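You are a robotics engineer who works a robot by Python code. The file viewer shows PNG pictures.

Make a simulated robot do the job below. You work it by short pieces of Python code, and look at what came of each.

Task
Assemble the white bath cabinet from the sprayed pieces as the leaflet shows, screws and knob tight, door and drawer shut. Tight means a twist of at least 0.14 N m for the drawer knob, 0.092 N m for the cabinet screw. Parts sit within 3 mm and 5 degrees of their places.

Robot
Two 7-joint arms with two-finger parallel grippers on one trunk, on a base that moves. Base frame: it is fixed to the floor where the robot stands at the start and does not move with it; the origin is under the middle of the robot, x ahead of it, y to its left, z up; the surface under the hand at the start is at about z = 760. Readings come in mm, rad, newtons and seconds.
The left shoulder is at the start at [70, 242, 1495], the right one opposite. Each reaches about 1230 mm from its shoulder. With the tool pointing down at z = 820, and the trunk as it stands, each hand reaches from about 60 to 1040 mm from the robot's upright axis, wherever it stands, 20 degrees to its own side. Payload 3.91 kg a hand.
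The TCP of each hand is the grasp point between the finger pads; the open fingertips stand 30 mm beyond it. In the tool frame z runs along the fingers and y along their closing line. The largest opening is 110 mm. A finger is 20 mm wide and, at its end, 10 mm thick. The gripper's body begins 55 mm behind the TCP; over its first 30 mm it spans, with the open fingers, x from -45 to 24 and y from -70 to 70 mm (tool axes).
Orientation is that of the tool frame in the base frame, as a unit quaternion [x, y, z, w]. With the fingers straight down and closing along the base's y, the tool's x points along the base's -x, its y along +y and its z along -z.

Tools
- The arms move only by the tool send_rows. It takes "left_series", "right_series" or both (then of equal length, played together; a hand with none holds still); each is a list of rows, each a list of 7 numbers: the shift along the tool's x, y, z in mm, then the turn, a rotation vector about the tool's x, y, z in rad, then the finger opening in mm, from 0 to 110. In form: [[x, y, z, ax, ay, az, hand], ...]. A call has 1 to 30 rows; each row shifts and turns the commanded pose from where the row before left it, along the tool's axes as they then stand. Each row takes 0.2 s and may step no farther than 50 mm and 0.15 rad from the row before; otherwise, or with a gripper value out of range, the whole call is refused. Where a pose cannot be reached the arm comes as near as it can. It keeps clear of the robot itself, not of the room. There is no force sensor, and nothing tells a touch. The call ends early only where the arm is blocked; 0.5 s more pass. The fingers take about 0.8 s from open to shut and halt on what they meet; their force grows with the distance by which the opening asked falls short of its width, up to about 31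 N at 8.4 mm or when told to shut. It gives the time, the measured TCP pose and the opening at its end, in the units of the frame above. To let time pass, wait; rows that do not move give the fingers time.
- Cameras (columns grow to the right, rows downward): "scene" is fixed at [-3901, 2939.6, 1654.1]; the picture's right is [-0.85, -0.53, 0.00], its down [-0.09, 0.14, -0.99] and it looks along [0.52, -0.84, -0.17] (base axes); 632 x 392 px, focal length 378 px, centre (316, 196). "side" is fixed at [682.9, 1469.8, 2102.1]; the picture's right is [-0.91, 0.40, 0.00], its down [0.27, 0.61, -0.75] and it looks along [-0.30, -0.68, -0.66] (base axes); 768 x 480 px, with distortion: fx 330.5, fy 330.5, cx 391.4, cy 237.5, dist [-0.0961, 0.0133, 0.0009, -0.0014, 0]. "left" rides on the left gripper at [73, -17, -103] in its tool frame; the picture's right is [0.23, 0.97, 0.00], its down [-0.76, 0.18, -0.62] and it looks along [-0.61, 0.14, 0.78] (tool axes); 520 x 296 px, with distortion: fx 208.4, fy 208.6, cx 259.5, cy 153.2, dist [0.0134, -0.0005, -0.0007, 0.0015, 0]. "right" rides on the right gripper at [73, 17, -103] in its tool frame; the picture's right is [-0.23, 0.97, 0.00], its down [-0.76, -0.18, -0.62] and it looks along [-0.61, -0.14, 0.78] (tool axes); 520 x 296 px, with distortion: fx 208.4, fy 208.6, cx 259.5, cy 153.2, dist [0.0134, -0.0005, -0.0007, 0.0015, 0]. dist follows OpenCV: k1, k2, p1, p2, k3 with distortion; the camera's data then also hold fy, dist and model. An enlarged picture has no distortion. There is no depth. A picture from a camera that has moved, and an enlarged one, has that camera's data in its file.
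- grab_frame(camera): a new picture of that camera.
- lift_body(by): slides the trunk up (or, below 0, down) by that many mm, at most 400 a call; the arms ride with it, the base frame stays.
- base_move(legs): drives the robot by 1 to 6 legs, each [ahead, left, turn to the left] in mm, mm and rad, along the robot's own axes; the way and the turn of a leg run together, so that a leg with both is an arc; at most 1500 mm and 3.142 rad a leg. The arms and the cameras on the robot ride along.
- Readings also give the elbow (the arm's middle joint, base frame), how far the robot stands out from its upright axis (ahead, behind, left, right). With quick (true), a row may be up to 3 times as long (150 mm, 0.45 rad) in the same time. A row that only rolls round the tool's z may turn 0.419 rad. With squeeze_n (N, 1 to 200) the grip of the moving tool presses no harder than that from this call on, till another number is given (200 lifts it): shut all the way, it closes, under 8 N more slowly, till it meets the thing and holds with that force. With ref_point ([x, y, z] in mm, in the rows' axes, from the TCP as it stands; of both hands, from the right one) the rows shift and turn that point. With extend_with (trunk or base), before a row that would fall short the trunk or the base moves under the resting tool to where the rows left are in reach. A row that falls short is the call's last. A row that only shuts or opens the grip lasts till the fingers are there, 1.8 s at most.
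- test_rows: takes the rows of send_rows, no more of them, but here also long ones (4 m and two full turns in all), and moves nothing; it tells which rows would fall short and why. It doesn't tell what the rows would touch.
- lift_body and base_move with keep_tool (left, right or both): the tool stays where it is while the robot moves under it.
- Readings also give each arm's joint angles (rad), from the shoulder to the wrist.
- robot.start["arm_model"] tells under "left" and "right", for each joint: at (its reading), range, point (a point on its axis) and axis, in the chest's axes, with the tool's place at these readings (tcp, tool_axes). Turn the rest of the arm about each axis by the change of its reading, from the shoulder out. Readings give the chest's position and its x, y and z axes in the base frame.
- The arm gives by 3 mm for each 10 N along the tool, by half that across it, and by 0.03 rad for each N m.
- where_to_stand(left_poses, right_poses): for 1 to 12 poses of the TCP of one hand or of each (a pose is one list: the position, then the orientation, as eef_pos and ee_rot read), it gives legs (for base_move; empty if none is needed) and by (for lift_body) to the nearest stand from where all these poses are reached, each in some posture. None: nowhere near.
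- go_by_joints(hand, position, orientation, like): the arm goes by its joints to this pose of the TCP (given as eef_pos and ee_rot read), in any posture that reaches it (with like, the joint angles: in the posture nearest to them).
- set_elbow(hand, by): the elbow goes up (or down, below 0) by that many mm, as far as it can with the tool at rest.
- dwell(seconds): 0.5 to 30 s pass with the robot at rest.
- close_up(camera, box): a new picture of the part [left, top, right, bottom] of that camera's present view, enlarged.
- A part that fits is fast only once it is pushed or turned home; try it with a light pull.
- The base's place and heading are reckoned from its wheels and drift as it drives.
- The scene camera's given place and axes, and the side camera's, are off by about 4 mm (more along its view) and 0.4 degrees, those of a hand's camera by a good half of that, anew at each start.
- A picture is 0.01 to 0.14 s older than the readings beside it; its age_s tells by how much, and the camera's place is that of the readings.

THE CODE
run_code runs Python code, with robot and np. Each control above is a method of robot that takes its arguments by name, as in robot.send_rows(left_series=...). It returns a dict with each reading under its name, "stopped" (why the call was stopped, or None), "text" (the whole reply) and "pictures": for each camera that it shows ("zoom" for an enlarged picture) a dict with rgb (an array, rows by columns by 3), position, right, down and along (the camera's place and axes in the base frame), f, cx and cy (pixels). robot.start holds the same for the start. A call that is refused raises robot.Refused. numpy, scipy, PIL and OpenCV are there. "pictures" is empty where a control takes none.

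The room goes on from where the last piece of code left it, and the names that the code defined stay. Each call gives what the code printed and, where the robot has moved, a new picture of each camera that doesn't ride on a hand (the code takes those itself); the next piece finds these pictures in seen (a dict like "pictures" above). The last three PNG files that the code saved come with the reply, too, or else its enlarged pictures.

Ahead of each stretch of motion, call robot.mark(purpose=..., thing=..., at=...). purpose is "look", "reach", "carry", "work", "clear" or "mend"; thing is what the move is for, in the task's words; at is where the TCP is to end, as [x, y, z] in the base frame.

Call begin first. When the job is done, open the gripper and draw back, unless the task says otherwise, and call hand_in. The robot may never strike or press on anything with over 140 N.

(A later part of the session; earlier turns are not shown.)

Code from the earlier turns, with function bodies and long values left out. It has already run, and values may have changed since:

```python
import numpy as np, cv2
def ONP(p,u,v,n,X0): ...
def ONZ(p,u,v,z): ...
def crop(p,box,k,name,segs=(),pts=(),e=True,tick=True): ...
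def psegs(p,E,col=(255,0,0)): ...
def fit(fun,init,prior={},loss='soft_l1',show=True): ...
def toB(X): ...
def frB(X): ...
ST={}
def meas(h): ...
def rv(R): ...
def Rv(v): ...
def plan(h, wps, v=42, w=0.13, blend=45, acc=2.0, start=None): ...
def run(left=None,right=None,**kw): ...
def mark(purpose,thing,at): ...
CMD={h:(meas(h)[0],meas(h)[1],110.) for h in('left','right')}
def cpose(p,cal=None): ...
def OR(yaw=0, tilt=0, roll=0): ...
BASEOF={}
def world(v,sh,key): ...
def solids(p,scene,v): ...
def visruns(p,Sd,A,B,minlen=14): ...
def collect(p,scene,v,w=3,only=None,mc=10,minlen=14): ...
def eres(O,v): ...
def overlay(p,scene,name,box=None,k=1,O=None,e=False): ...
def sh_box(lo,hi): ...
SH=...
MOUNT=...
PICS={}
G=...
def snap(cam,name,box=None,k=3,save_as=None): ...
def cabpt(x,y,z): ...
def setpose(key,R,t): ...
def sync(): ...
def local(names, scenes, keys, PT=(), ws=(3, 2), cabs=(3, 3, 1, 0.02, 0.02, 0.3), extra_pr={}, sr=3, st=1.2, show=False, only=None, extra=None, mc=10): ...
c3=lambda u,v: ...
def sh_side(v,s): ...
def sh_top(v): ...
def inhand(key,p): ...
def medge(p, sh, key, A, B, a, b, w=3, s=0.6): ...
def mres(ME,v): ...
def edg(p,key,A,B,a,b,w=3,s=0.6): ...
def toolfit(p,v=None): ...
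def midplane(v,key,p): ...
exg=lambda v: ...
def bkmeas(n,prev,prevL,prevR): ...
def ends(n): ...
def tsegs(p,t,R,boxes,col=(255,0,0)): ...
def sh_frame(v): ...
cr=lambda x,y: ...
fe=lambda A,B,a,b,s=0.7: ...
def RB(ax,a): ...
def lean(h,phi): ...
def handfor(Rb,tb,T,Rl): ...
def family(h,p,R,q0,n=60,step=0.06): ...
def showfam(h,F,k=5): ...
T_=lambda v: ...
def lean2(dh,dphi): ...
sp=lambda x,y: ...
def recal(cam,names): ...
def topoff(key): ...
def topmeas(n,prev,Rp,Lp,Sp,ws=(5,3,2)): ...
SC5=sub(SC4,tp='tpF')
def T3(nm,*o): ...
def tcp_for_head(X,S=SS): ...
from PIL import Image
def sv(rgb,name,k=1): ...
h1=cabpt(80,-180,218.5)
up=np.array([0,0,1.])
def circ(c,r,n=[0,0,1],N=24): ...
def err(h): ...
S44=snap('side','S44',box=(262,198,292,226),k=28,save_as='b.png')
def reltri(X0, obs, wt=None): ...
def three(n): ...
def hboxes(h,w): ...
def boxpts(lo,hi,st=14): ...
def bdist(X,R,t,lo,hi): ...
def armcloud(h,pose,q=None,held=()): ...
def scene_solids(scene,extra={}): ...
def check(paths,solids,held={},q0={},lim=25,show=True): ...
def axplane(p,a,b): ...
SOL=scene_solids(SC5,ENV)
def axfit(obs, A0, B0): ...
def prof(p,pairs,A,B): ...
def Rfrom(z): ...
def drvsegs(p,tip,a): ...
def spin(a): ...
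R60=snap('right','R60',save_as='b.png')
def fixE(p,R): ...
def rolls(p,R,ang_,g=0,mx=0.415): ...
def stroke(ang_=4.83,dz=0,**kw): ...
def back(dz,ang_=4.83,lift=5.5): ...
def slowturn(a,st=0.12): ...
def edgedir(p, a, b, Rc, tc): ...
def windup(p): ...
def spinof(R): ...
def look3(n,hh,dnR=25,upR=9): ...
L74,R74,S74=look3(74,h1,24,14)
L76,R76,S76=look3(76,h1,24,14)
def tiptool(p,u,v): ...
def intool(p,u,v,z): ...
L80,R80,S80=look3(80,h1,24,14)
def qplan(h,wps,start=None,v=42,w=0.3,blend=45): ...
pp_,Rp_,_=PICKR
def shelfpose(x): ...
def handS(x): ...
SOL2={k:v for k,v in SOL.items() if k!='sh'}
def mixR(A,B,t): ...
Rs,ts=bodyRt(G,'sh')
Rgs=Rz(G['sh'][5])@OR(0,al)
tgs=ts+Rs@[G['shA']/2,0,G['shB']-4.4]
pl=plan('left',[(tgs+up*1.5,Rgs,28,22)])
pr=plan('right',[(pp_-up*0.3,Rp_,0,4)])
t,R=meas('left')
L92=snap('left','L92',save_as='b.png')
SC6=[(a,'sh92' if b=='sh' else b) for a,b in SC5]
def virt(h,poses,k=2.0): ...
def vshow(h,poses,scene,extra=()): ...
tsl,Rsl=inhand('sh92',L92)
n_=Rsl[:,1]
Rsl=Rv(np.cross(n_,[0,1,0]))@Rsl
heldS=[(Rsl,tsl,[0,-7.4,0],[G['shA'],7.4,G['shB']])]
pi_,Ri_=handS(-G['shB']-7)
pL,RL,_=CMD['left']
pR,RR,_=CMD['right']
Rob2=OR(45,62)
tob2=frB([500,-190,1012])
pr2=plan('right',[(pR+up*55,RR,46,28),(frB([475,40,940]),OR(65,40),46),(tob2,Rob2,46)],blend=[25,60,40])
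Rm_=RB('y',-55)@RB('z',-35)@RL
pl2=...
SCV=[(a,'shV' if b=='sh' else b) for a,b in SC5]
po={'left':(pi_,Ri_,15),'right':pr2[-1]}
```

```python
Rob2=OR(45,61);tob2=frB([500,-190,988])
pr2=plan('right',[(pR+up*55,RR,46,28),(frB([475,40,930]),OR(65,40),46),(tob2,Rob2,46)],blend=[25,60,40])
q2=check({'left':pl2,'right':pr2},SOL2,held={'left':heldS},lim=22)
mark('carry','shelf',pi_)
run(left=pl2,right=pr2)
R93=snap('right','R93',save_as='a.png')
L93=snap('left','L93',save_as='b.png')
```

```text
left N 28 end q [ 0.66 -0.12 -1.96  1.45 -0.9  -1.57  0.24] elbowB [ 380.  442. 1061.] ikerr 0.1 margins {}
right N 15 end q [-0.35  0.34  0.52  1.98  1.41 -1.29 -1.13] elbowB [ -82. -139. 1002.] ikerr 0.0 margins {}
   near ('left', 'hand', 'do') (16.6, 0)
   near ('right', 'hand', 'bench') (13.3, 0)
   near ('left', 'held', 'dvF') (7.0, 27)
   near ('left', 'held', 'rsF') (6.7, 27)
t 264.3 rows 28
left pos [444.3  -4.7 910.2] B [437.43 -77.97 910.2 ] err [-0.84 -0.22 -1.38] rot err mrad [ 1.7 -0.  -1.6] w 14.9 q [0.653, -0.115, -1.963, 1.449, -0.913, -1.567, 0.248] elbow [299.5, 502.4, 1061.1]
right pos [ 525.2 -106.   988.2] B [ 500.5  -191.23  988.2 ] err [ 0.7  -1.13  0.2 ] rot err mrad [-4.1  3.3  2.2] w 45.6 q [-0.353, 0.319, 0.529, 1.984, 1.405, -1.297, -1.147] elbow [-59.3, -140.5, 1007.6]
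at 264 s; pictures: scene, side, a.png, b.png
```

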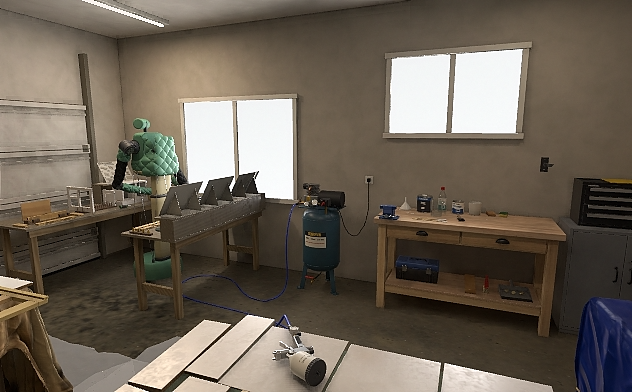

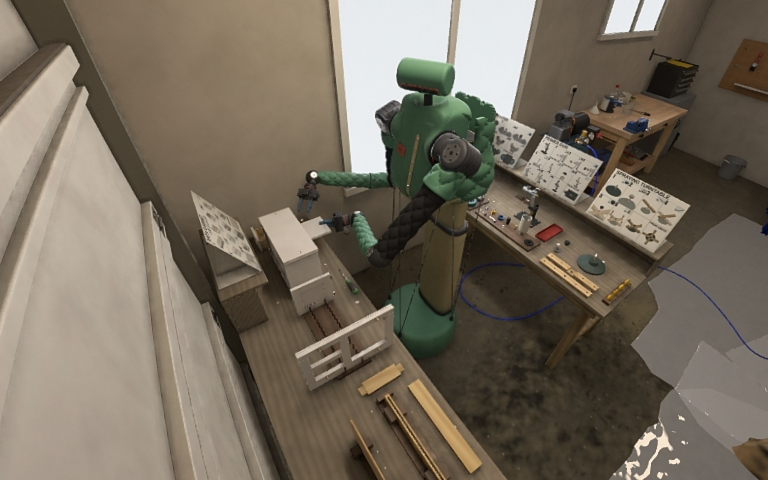

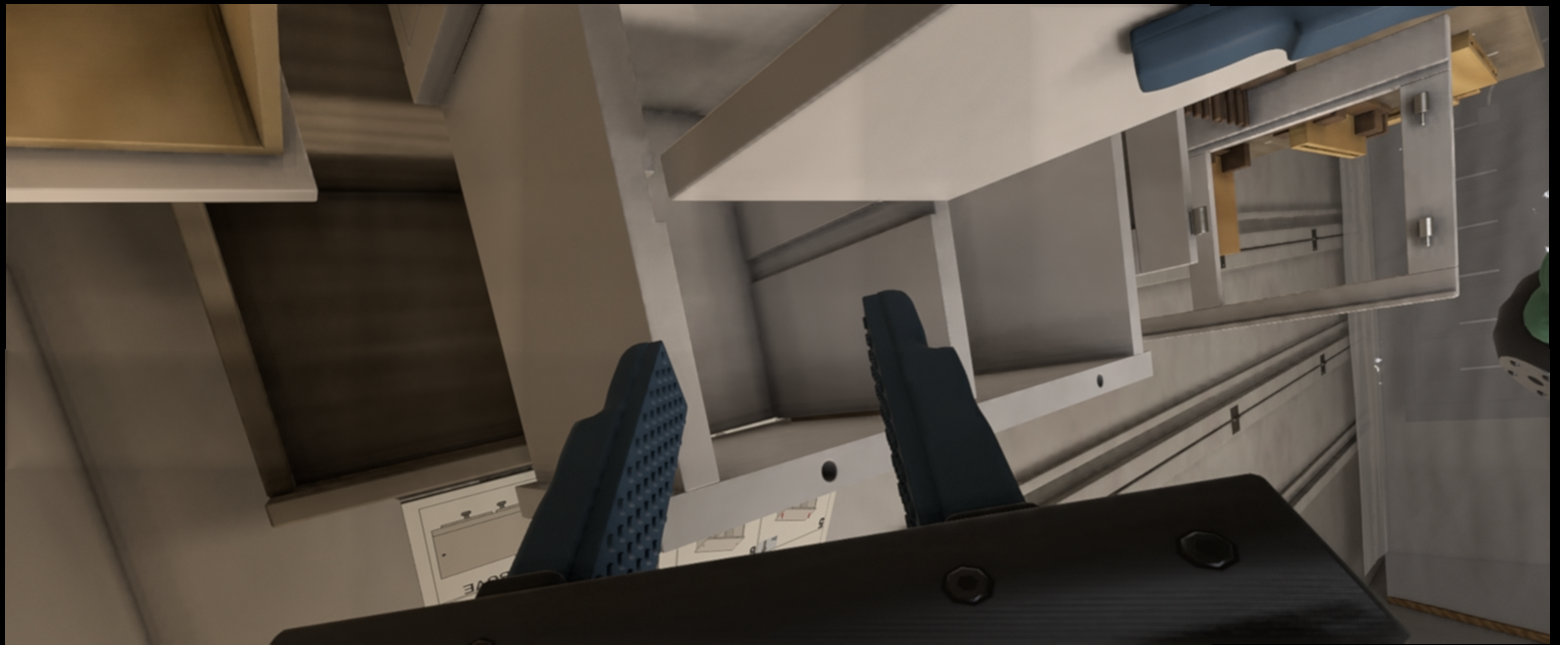

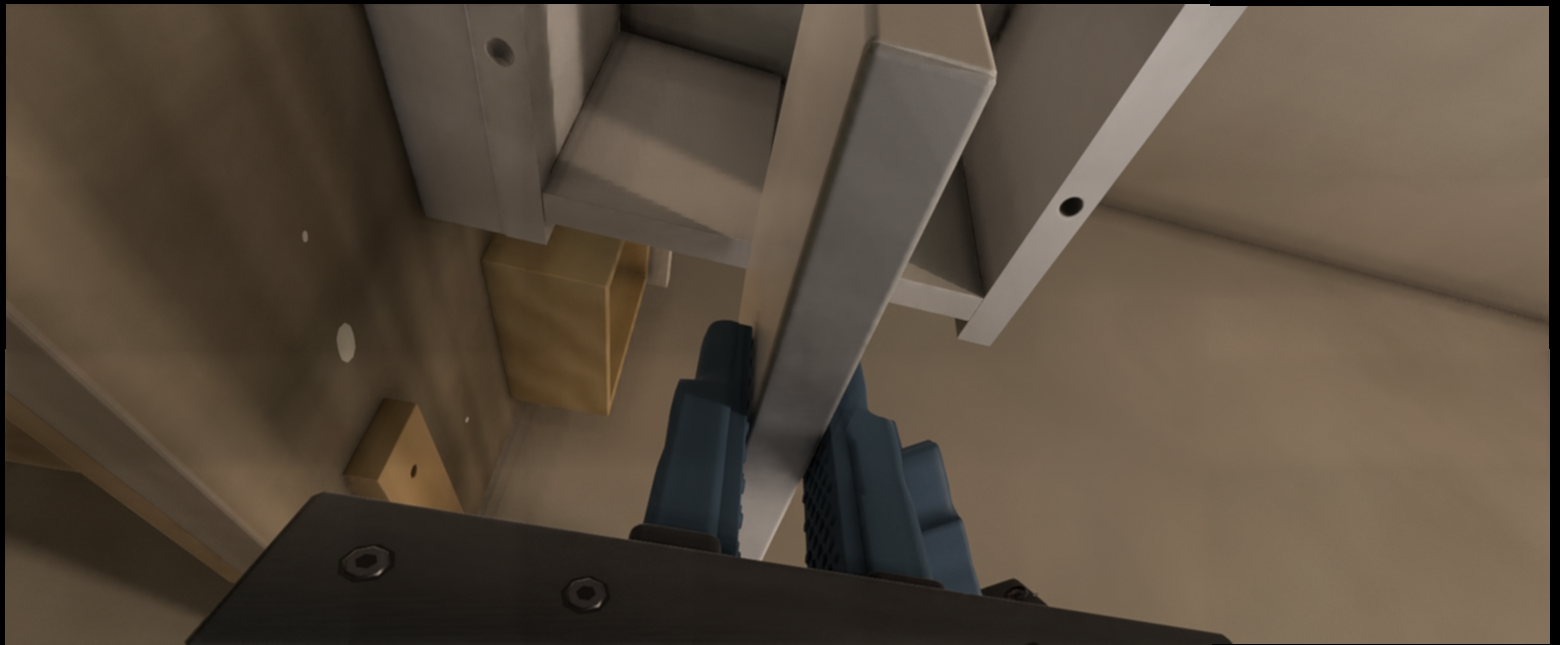

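```python
S93=snap('side','S93',box=(250,198,345,290),k=10)
t,R=meas('left');G['sh93']=G['sh'].copy();setpose('sh93',R@Rsl,t+R@tsl);print(G['sh93'])
print(BASEOF.keys())
```

```text
[583.83  -1.05 910.42  90.03   0.11 -89.89]
dict_keys(['lsF', 'dvF', 'rsF', 'tp', 'fr', 'bkF', 'tp29', 'tp30', 'tp32', 'tp37', 'tp38', 'tp39', 'tp40', 'tpF'])
at 264 s; pictures: 2415_zoom.png, 2416_zoom.png, 2417_zoom.png
```

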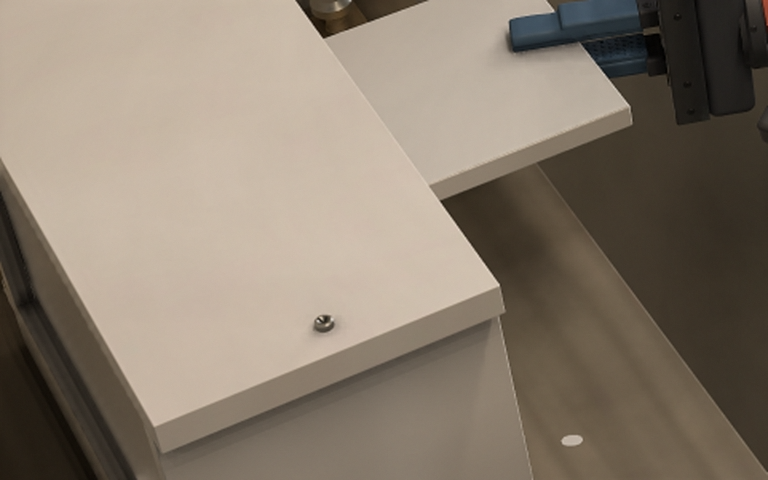

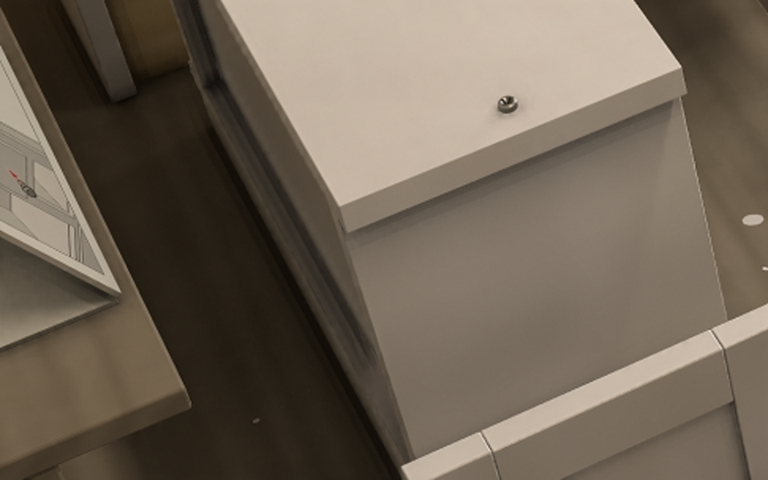

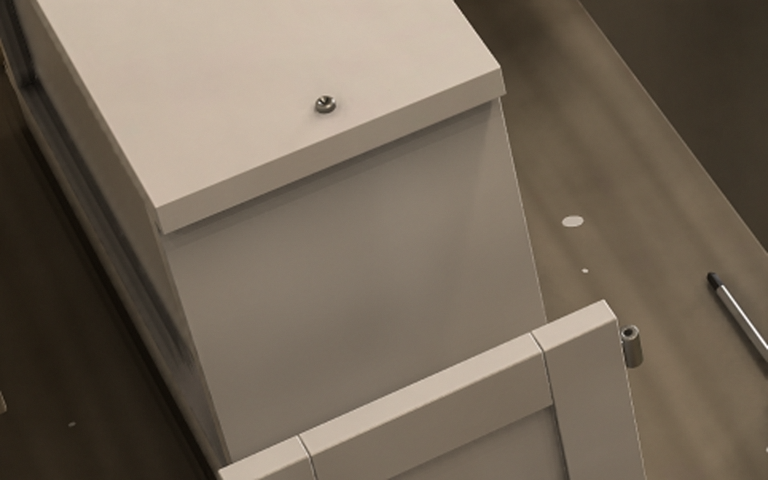

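```python
SH['shelfF']=lambda v:sh_box([0,-v['shA']/2,-v['shT']/2],[v['shB'],v['shA']/2,v['shT']/2])
Mf=np.c_[[0,0,-1],[-1,0,0],[0,1,0]]   # flat-shelf axes in the rack-shelf frame
def flatpose(Rb,tb): return Rb@Mf,tb+Rb@[G['shA']/2,0,G['shB']]
Rfl,tfl=flatpose(Rsl,tsl)   # in the left tool frame
def newsh(key):
    t,R=meas('left');BASEOF[key]='cab';G[key]=np.zeros(6);setpose(key,R@Rfl,t+R@tfl);return [(('shelfF',key) if b=='sh' else (a,b)) for a,b in SC5]
sc=newsh('sf93');print(G['sf93'])
keep={k:np.array(G[k]) for k in('cab','tpF','lsF','dvF','rsF')};print(keep)
r=local(['R93','L93','S93'],[sc]*3,{'sf93':(2,2,2,0.5,0.5,0.5),'cab':(1.5,1.5,0.5,0.03,0.03,0.2),'dvF':(0.4,0.4,0.1,0.15,0.1,0.1),'rsF':(0.4,0.4,0.1,0.15,0.1,0.1),'tpF':(0.5,0.7,0.3,0.05,0.05,0.1)},only=['sf93','cab','dvF','rsF','lsF','tpF','do','fr'],show=True)
def groove():
    E=[]
    for z in (91.6,108.4):
        E+=[((0,-27.5,z),(150,-27.5,z)),((0,-27.5,z),(0,-23.5,z)),((0,-172.5,z),(150,-172.5,z)),((0,-172.5,z),(0,-176.5,z))]
    E+=[((0,-23.5,91.6),(0,-23.5,108.4)),((0,-176.5,91.6),(0,-176.5,108.4))]
    return [(cabpt(*a),cabpt(*b)) for a,b in E]
def both(p,sc,box,k,extra=()):
    Sd=solids(p,sc,G);segs=[]
    for sh,key in sc:
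        for A,B in world(G,sh,key): segs+=[(a,b,(255,0,0)) for a,b in visruns(p,Sd,A,B,3)]
    if len(extra): segs+=psegs(p,extra,(0,255,0))
    return np.hstack([crop(p,box,k,None),crop(p,box,k,None,segs)])
Image.fromarray(np.vstack([both(R93,sc,[610,130,730,240],6,groove()),both(R93,sc,[880,150,1000,240],6,groove())])).save('a.png')
```

```text
[-158.57 -100.07   98.62    0.1    -0.02   -0.09]
{'cab': array([591.51,  23.69, 811.63,   0.01,  -0.01,   0.2 ]), 'tpF': array([  0.14,   0.08, 200.67,   0.02,  -0.05,  -0.09]), 'lsF': array([ -0.17, 180.06,  -0.01,   0.  ,   0.01,  -0.04]), 'dvF': array([ -0.16, -19.91,  -0.  ,   0.09,   0.09,   0.4 ]), 'rsF': array([  -0.27, -180.05,   -0.01,    0.06,   -0.01,    0.04])}
sf93 [-157.9, -98.89, 96.68, -0.36, 0.38, 0.22] +- [0.35, 0.43, 0.3, 0.09, 0.09, 0.17]
cab [591.76, 24.82, 814.16, 0.44, -0.0, 0.31] +- [0.28, 0.5, 0.43, 0.08, 0.03, 0.05]
dvF [-0.09, -20.49, 0.04, 0.19, -0.02, 0.29] +- [0.37, 0.65, 0.11, 0.16, 0.13, 0.16]
rsF [-0.18, -179.89, -0.03, 0.13, 0.07, -0.16] +- [0.26, 0.22, 0.09, 0.08, 0.07, 0.11]
tpF [-0.15, -0.45, 201.02, 0.43, -0.03, 0.05] +- [0.2, 0.34, 0.24, 0.08, 0.05, 0.06]
dp_R93 [0.94, 1.13, 0.15, -0.23, 0.09, 1.3] +- [0.75, 1.04, 0.52, 0.43, 0.55, 0.62]
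dp_L93 [-1.48, -5.23, -1.21, 0.83, 1.57, -1.1] +- [1.36, 1.27, 1.7, 0.4, 0.68, 0.5]
dp_S93 [-0.01, -0.18, -0.14, 0.12, -0.03, 0.18] +- [0.39, 0.43, 0.43, 0.62, 0.7, 0.77]
rms 1.83 max 14.34
at 264 s; pictures: a.png
```

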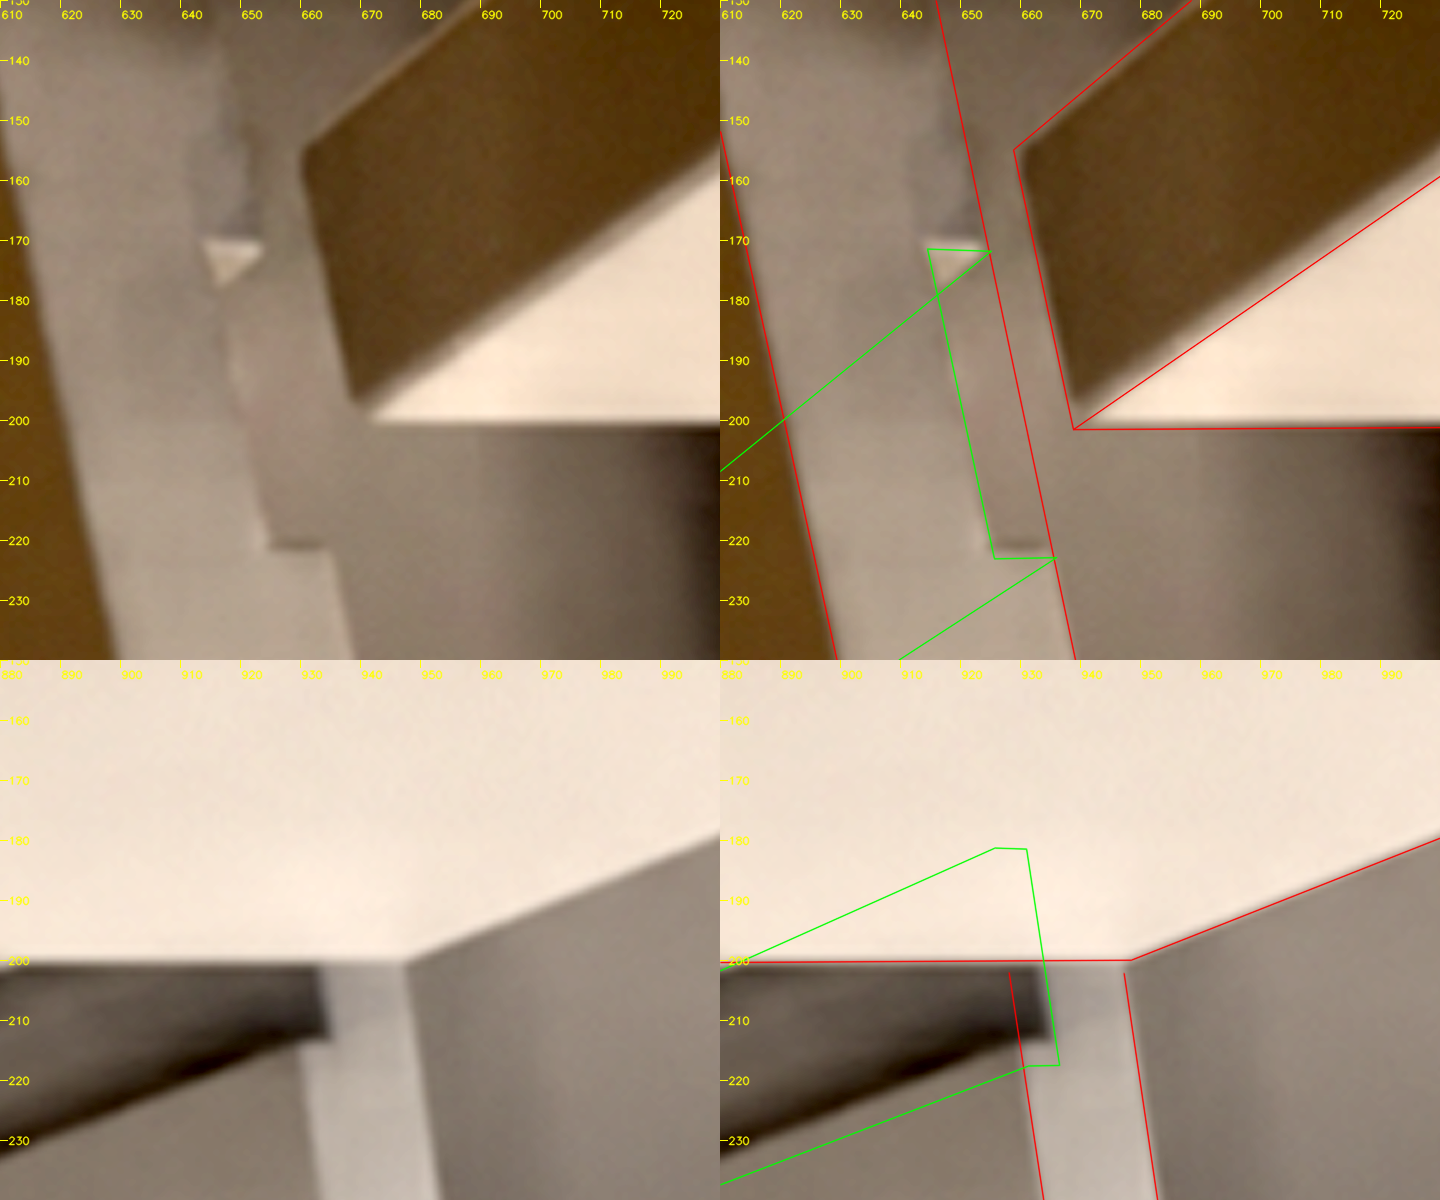

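```python
for k,v in keep.items(): G[k]=v.copy()
for n in('R93','L93','S93'): G['dp_'+n]=np.zeros(6)
sync()
def local2(names,scenes,keys,only=None,ws=(4,2),sr=3.0,st=1.0,extra=None,show=True,mc=10,c=1.5,extra_pr={}):
    pr={k:(np.array(G[k],float).copy(),np.array(s,float)) for k,s in keys.items()}
    for n in names:
        hand=PICS[n]['cam'] in MOUNT
        pr['dp_'+n]=(np.zeros(6),np.array([sr]*3+[st]*3 if hand else [0.4]*3+[0.6]*3,float))
    pr.update(extra_pr)
    for w in ws:
        O=[]
        for n,sc in zip(names,scenes): O+=collect(PICS[n],sc,G,w=w,only=only,mc=mc)
        init={k:(np.array(G[k],float) if np.ndim(G[k]) else float(G[k])) for k in pr}
        def fun(u):
            v={**G,**u}
            for n in names: PICS[n]['dp']=v['dp_'+n]
            r=np.concatenate(eres(O,v)) if O else np.zeros(0)
            return [np.sign(r)*c*np.sqrt(np.log1p((r/c)**2))]+(extra(v) if extra else [])
        u=fit(fun,init,pr,loss='linear',show=show and w==ws[-1]);G.update(u)
        for n in names: PICS[n]['dp']=G['dp_'+n]
    return O
import dis;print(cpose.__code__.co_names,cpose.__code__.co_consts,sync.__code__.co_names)
sc=newsh('sf93')
O=local2(['R93','L93','S93'],[sc]*3,{'sf93':(2,2,2,0.5,0.5,0.5),'cab':(1.5,1.5,0.5,0.03,0.03,0.2),'dvF':(0.4,0.4,0.1,0.15,0.1,0.1),'rsF':(0.4,0.4,0.1,0.15,0.1,0.1),'tpF':(0.5,0.7,0.3,0.05,0.05,0.1)},only=['sf93','cab','dvF','rsF','lsF','tpF'])
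overlay(R93,sc,'a.png',box=[350,0,1250,560],k=1.7,O=O,e=True);overlay(L93,sc,'b.png',box=[330,0,1280,560],k=1.6,O=O,e=True)
```

```text
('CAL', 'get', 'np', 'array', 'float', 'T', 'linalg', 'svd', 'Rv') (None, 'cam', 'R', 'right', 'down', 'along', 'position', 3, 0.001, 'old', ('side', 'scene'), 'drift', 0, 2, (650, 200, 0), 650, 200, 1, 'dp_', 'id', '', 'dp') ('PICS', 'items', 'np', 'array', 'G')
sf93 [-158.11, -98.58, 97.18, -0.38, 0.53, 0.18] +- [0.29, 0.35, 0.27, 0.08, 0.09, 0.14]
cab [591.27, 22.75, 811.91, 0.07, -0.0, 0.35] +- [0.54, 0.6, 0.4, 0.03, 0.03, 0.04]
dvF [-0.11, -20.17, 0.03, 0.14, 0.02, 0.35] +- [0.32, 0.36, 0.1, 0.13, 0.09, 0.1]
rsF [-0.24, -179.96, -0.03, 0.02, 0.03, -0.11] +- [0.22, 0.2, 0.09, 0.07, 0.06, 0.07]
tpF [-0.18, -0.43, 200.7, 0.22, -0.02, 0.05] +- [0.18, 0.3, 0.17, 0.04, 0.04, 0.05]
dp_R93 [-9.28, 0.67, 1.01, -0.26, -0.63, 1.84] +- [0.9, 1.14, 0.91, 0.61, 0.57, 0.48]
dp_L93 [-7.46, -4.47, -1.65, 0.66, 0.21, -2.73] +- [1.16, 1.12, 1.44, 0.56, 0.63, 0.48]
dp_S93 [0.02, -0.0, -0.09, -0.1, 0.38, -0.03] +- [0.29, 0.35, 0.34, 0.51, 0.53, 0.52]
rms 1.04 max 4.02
at 264 s; pictures: a.png, b.png
```

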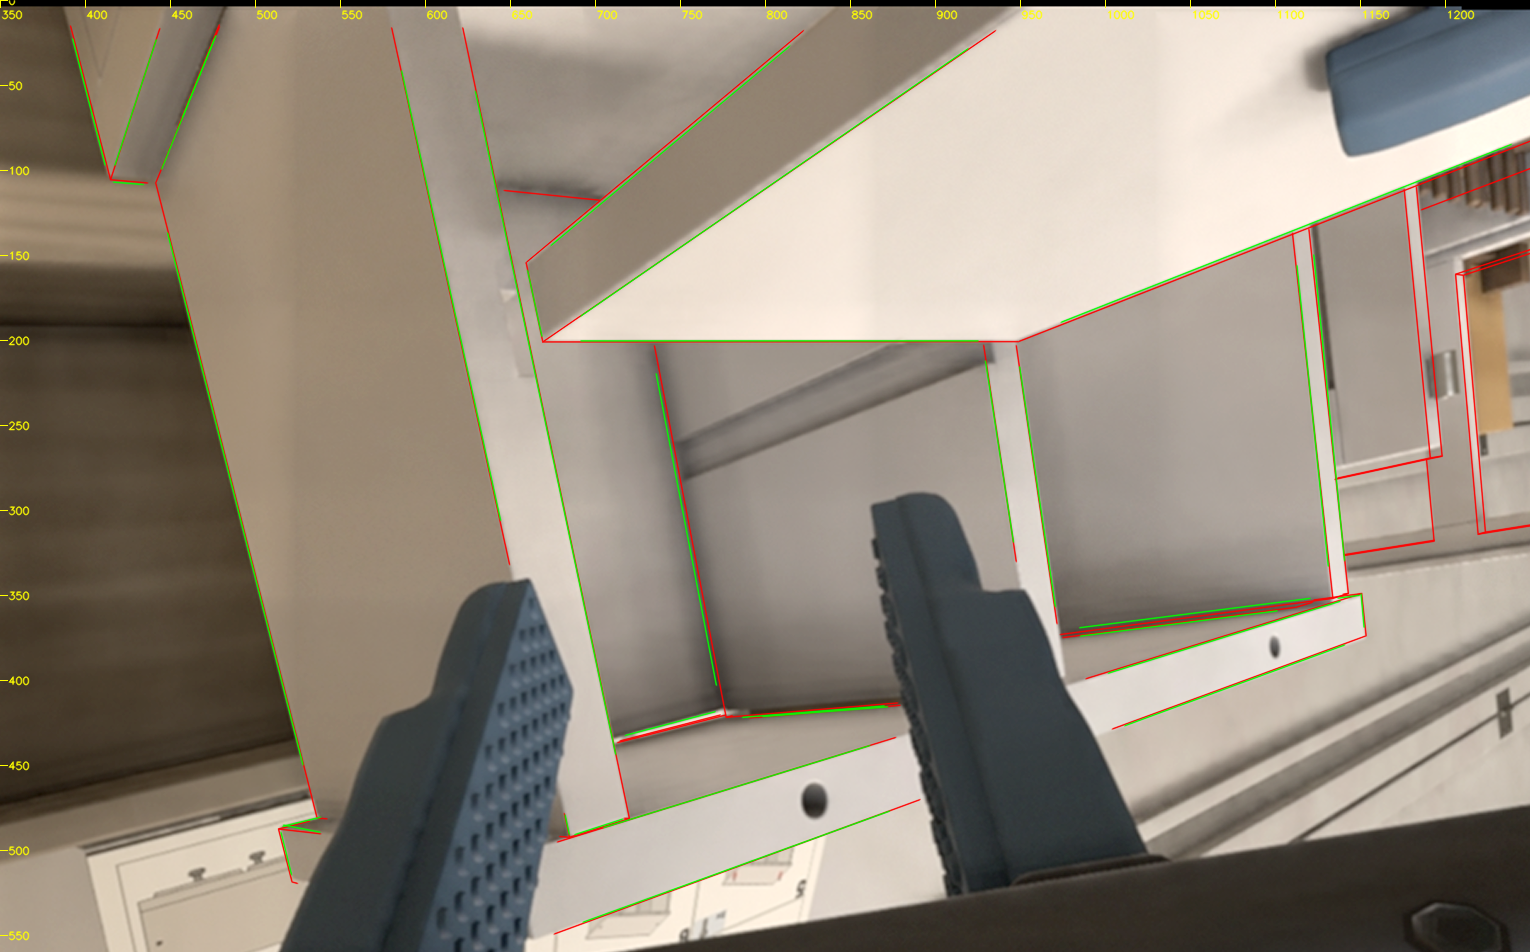

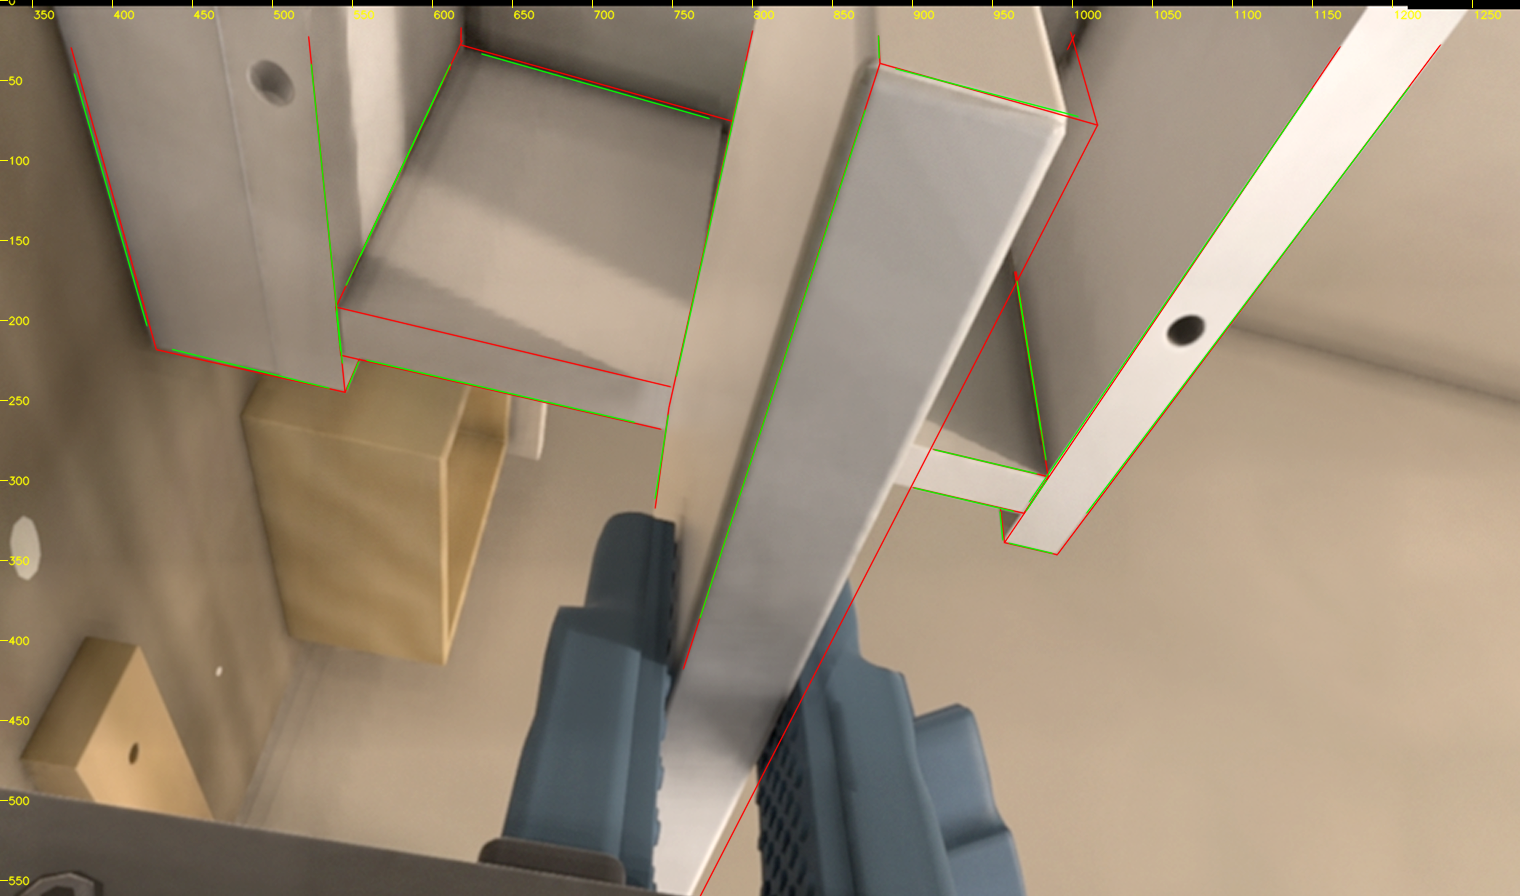

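```python
for k,v in keep.items(): G[k]=v.copy()
for n in('R93','L93','S93'): G['dp_'+n]=np.zeros(6)
sync();sc=newsh('sf93')
overlay(S93,sc,'a.png',k=1.1,e=True)
overlay(R93,sc,'b.png',box=[350,0,1500,560],k=1.4,e=True)
overlay(L93,sc,'c.png',box=[330,0,1280,560],k=1.6,e=True)
print(ST['chest position'],ST['chest axes'])
```

```text
[-47.7, 291.3, 1494.8] [[0.9868, 0.1618, -0.0045], [-0.1618, 0.9868, 0.0045], [0.0052, -0.0037, 1.0]]
at 264 s; pictures: a.png, b.png, c.png
```

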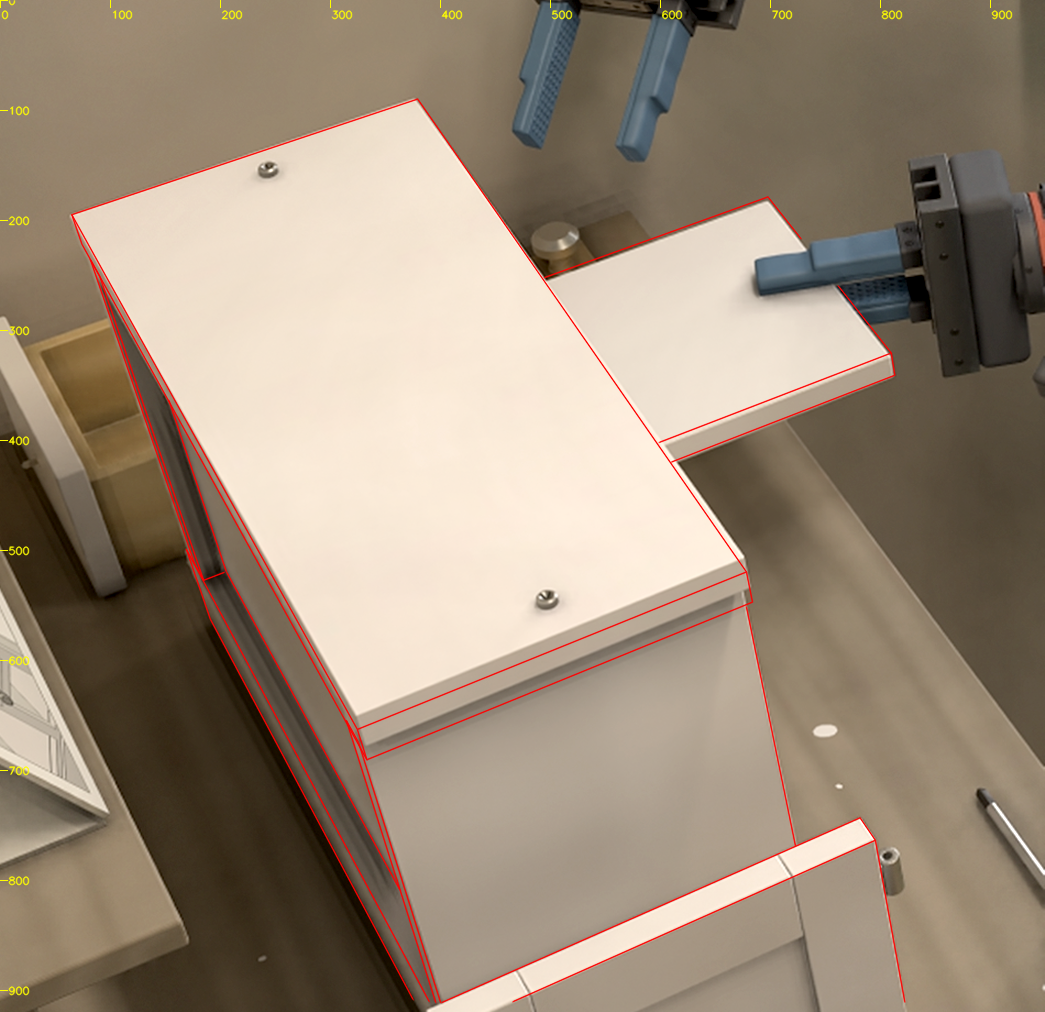

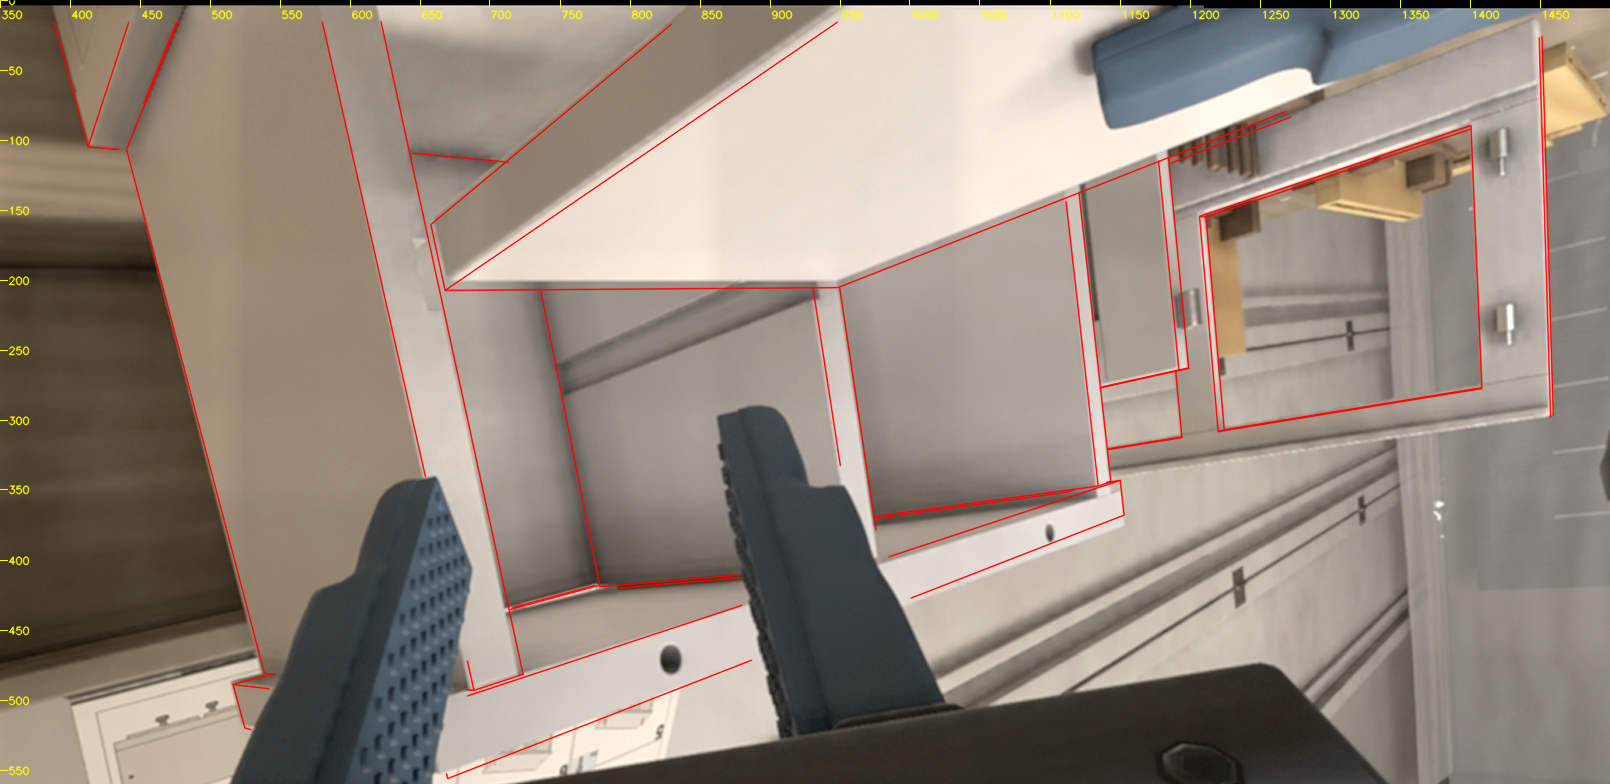

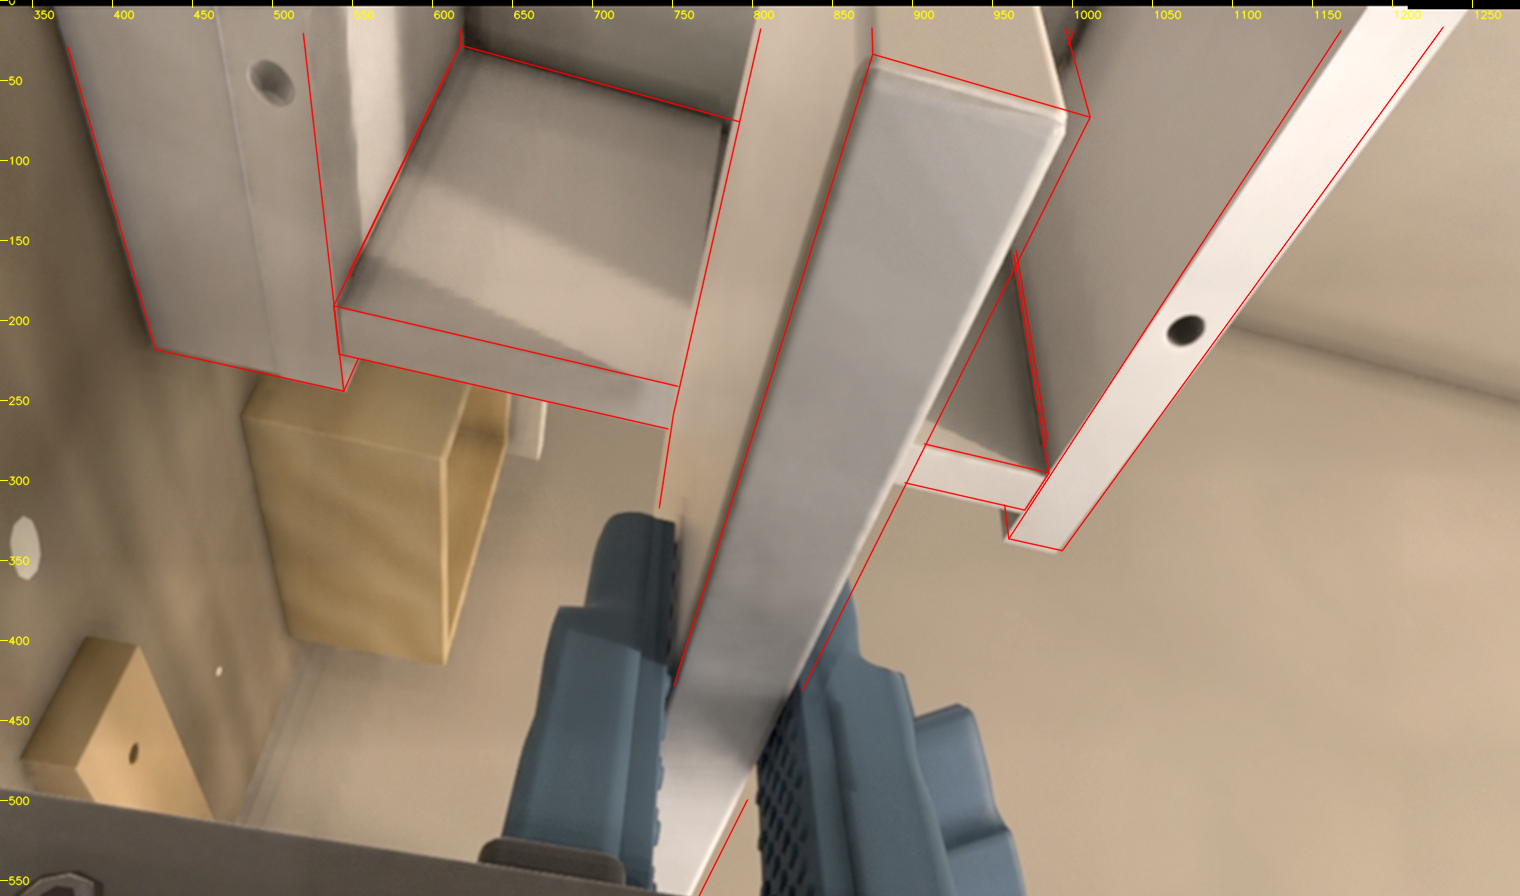

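```python
for k in('tp','ls','dv','rs','bk'):
    G[k+'X']=np.array(G[k+'F'],float).copy();BASEOF[k+'X']='cab'
G['tpX'][2]+=3;G['tpX'][3]+=0.9;G['lsX'][2]+=5.5
scX=[(a,{'tpF':'tpX','lsF':'lsX','dvF':'dvX','rsF':'rsX','bkF':'bkX'}.get(b,b)) for a,b in sc]
O=local2(['R93','L93','S93'],[scX]*3,{'cab':(1,1,0.3,0.02,0.02,0.15),'dvX':(0.5,0.5,2,0.5,0.3,0.3),'rsX':(0.5,0.5,1,0.5,0.3,0.3),'lsX':(0.5,0.5,3,0.6,0.3,0.3),'tpX':(1,2,3,1,0.3,0.3)},only=['cab','dvX','rsX','lsX','tpX','do','fr'],ws=(3,2))
crop(PICS['L90'],[200,0,520,260],3,'a.png')
z=snap('side','S93b',box=(262,225,300,300),k=13,save_as='b.png')
z=snap('right','R93b',box=(290,90,400,160),k=10,save_as='c.png')
```

```text
cab [591.67, 24.43, 811.96, 0.01, -0.01, 0.28] +- [0.27, 0.39, 0.25, 0.02, 0.02, 0.06]
dvX [-0.07, -20.23, 2.86, 0.57, -0.02, 0.01] +- [0.43, 0.46, 0.57, 0.34, 0.21, 0.27]
rsX [-0.31, -179.82, 0.02, 0.63, 0.06, -0.21] +- [0.25, 0.23, 0.21, 0.08, 0.09, 0.1]
lsX [-0.55, 180.24, 7.26, 0.19, 0.2, 0.15] +- [0.33, 0.47, 0.53, 0.35, 0.11, 0.27]
tpX [-0.05, -2.41, 203.24, 1.07, -0.01, 0.1] +- [0.23, 0.33, 0.23, 0.05, 0.08, 0.07]
dp_R93 [1.94, 1.16, -0.51, -0.84, -0.53, 0.47] +- [0.5, 1.05, 0.5, 0.42, 0.39, 0.42]
dp_L93 [0.4, -2.05, 2.12, 0.08, 0.12, -0.68] +- [1.3, 1.62, 1.72, 0.37, 0.6, 0.56]
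dp_S93 [-0.0, -0.07, 0.03, 0.06, -0.17, -0.03] +- [0.27, 0.33, 0.33, 0.44, 0.48, 0.51]
rms 0.78 max 2.21
at 264 s; pictures: a.png, b.png, c.png
```

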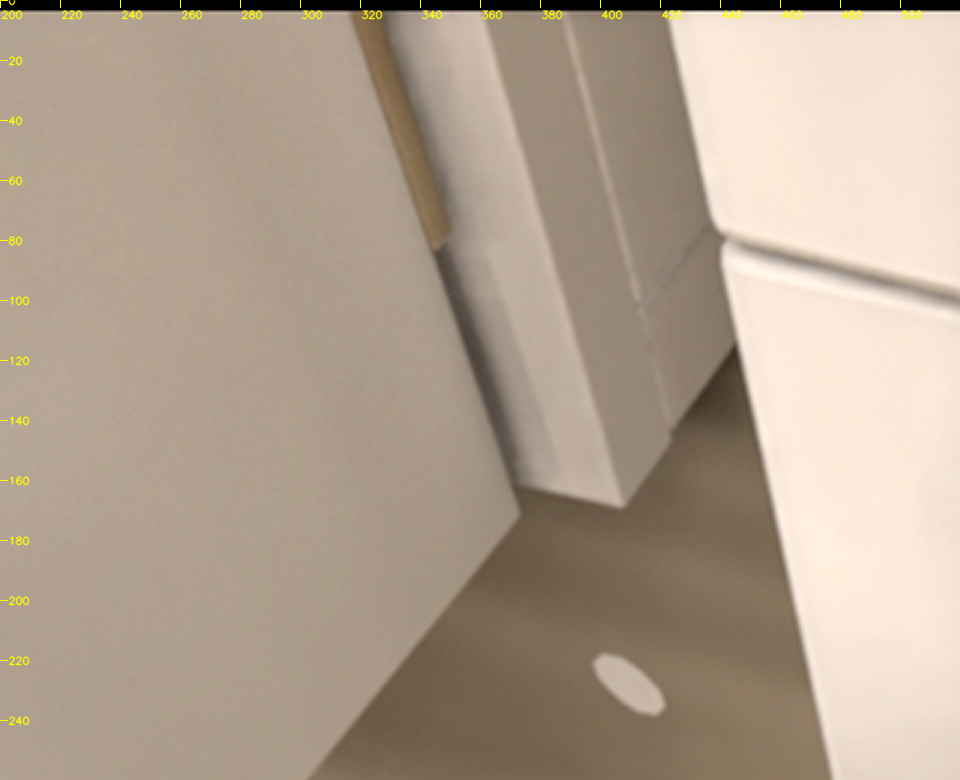

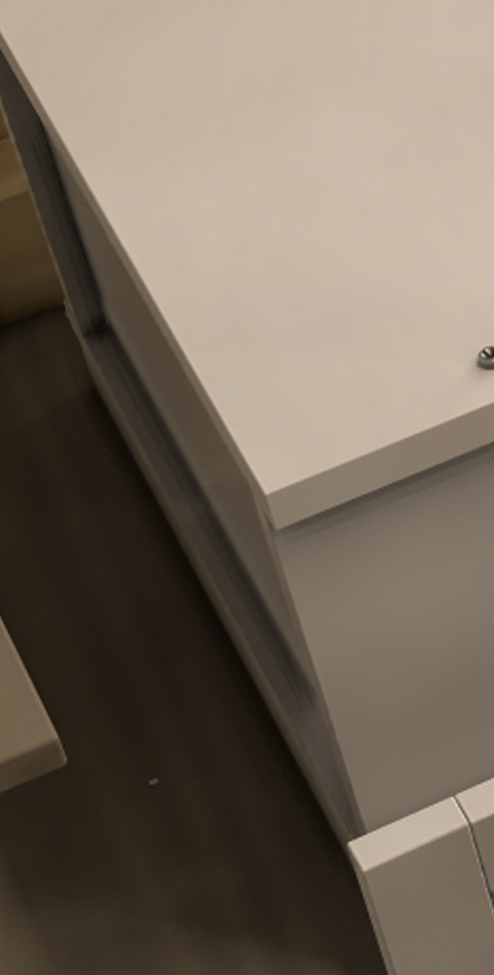

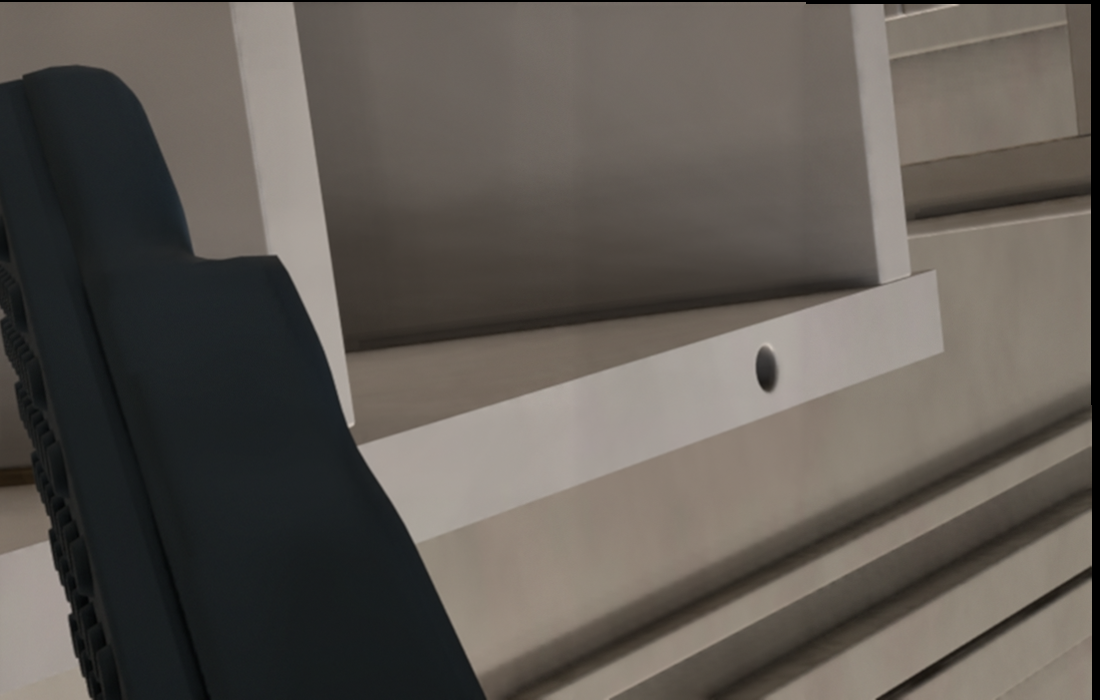

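```python
def wpos(p,u,v,X0):
    # offset (B y, z) of the pixel from X0 in the plane x=const
    X=ONP(p,u,v,frB([1,0,0]),X0);return toB(X-X0)[1:]
print('R60',wpos(R60,331,287,h1),'Rf73',wpos(PICS['Rf73'],330,287,h1),'R74',wpos(R74,106,121,h1),'R76',wpos(R76,108,120,h1),'R80',wpos(R80,106,121,h1))
print('side cam, head top: ')
for n,u,v,z in (('S74',334,543,9.3),('S77',340,574,6),('S83',347,600,3.5),('S87',346,600,3.5)): print(n,toB(ONZ(PICS[n],u,v,1030.1+z)))
print('S44 hole',toB(ONZ(S44,352.5,445,1030.1)),'S93 screw',toB(ONZ(S93,243,152,1033.6)))
sc2=[(a,b) for a,b in scX if a!='shelfF']+[('shelf','sh')]
a=both(PICS['L90'],sc2,[280,0,460,200],4);b=both(PICS['L92'],sc2,[130,280,310,440],4)
Image.fromarray(np.vstack([a,b])).save('a.png')
overlay(PICS['L88'],sc2,'b.png',box=[0,150,500,850],k=1.5,e=True)
```

```text
R60 [-1.57  0.88] Rf73 [-1.51  0.6 ] R74 [-3.21  0.11] R76 [-3.12  0.1 ] R80 [-3.22  0.11]
side cam, head top: 
S74 [ 671.49 -158.34 1039.4 ]
S77 [ 671.81 -157.98 1036.1 ]
S83 [ 672.   -157.19 1033.6 ]
S87 [ 672.07 -157.24 1033.6 ]
S44 hole [ 672.48 -155.13 1030.1 ] S93 screw [ 672.77 -157.09 1033.6 ]
at 264 s; pictures: a.png, b.png
```

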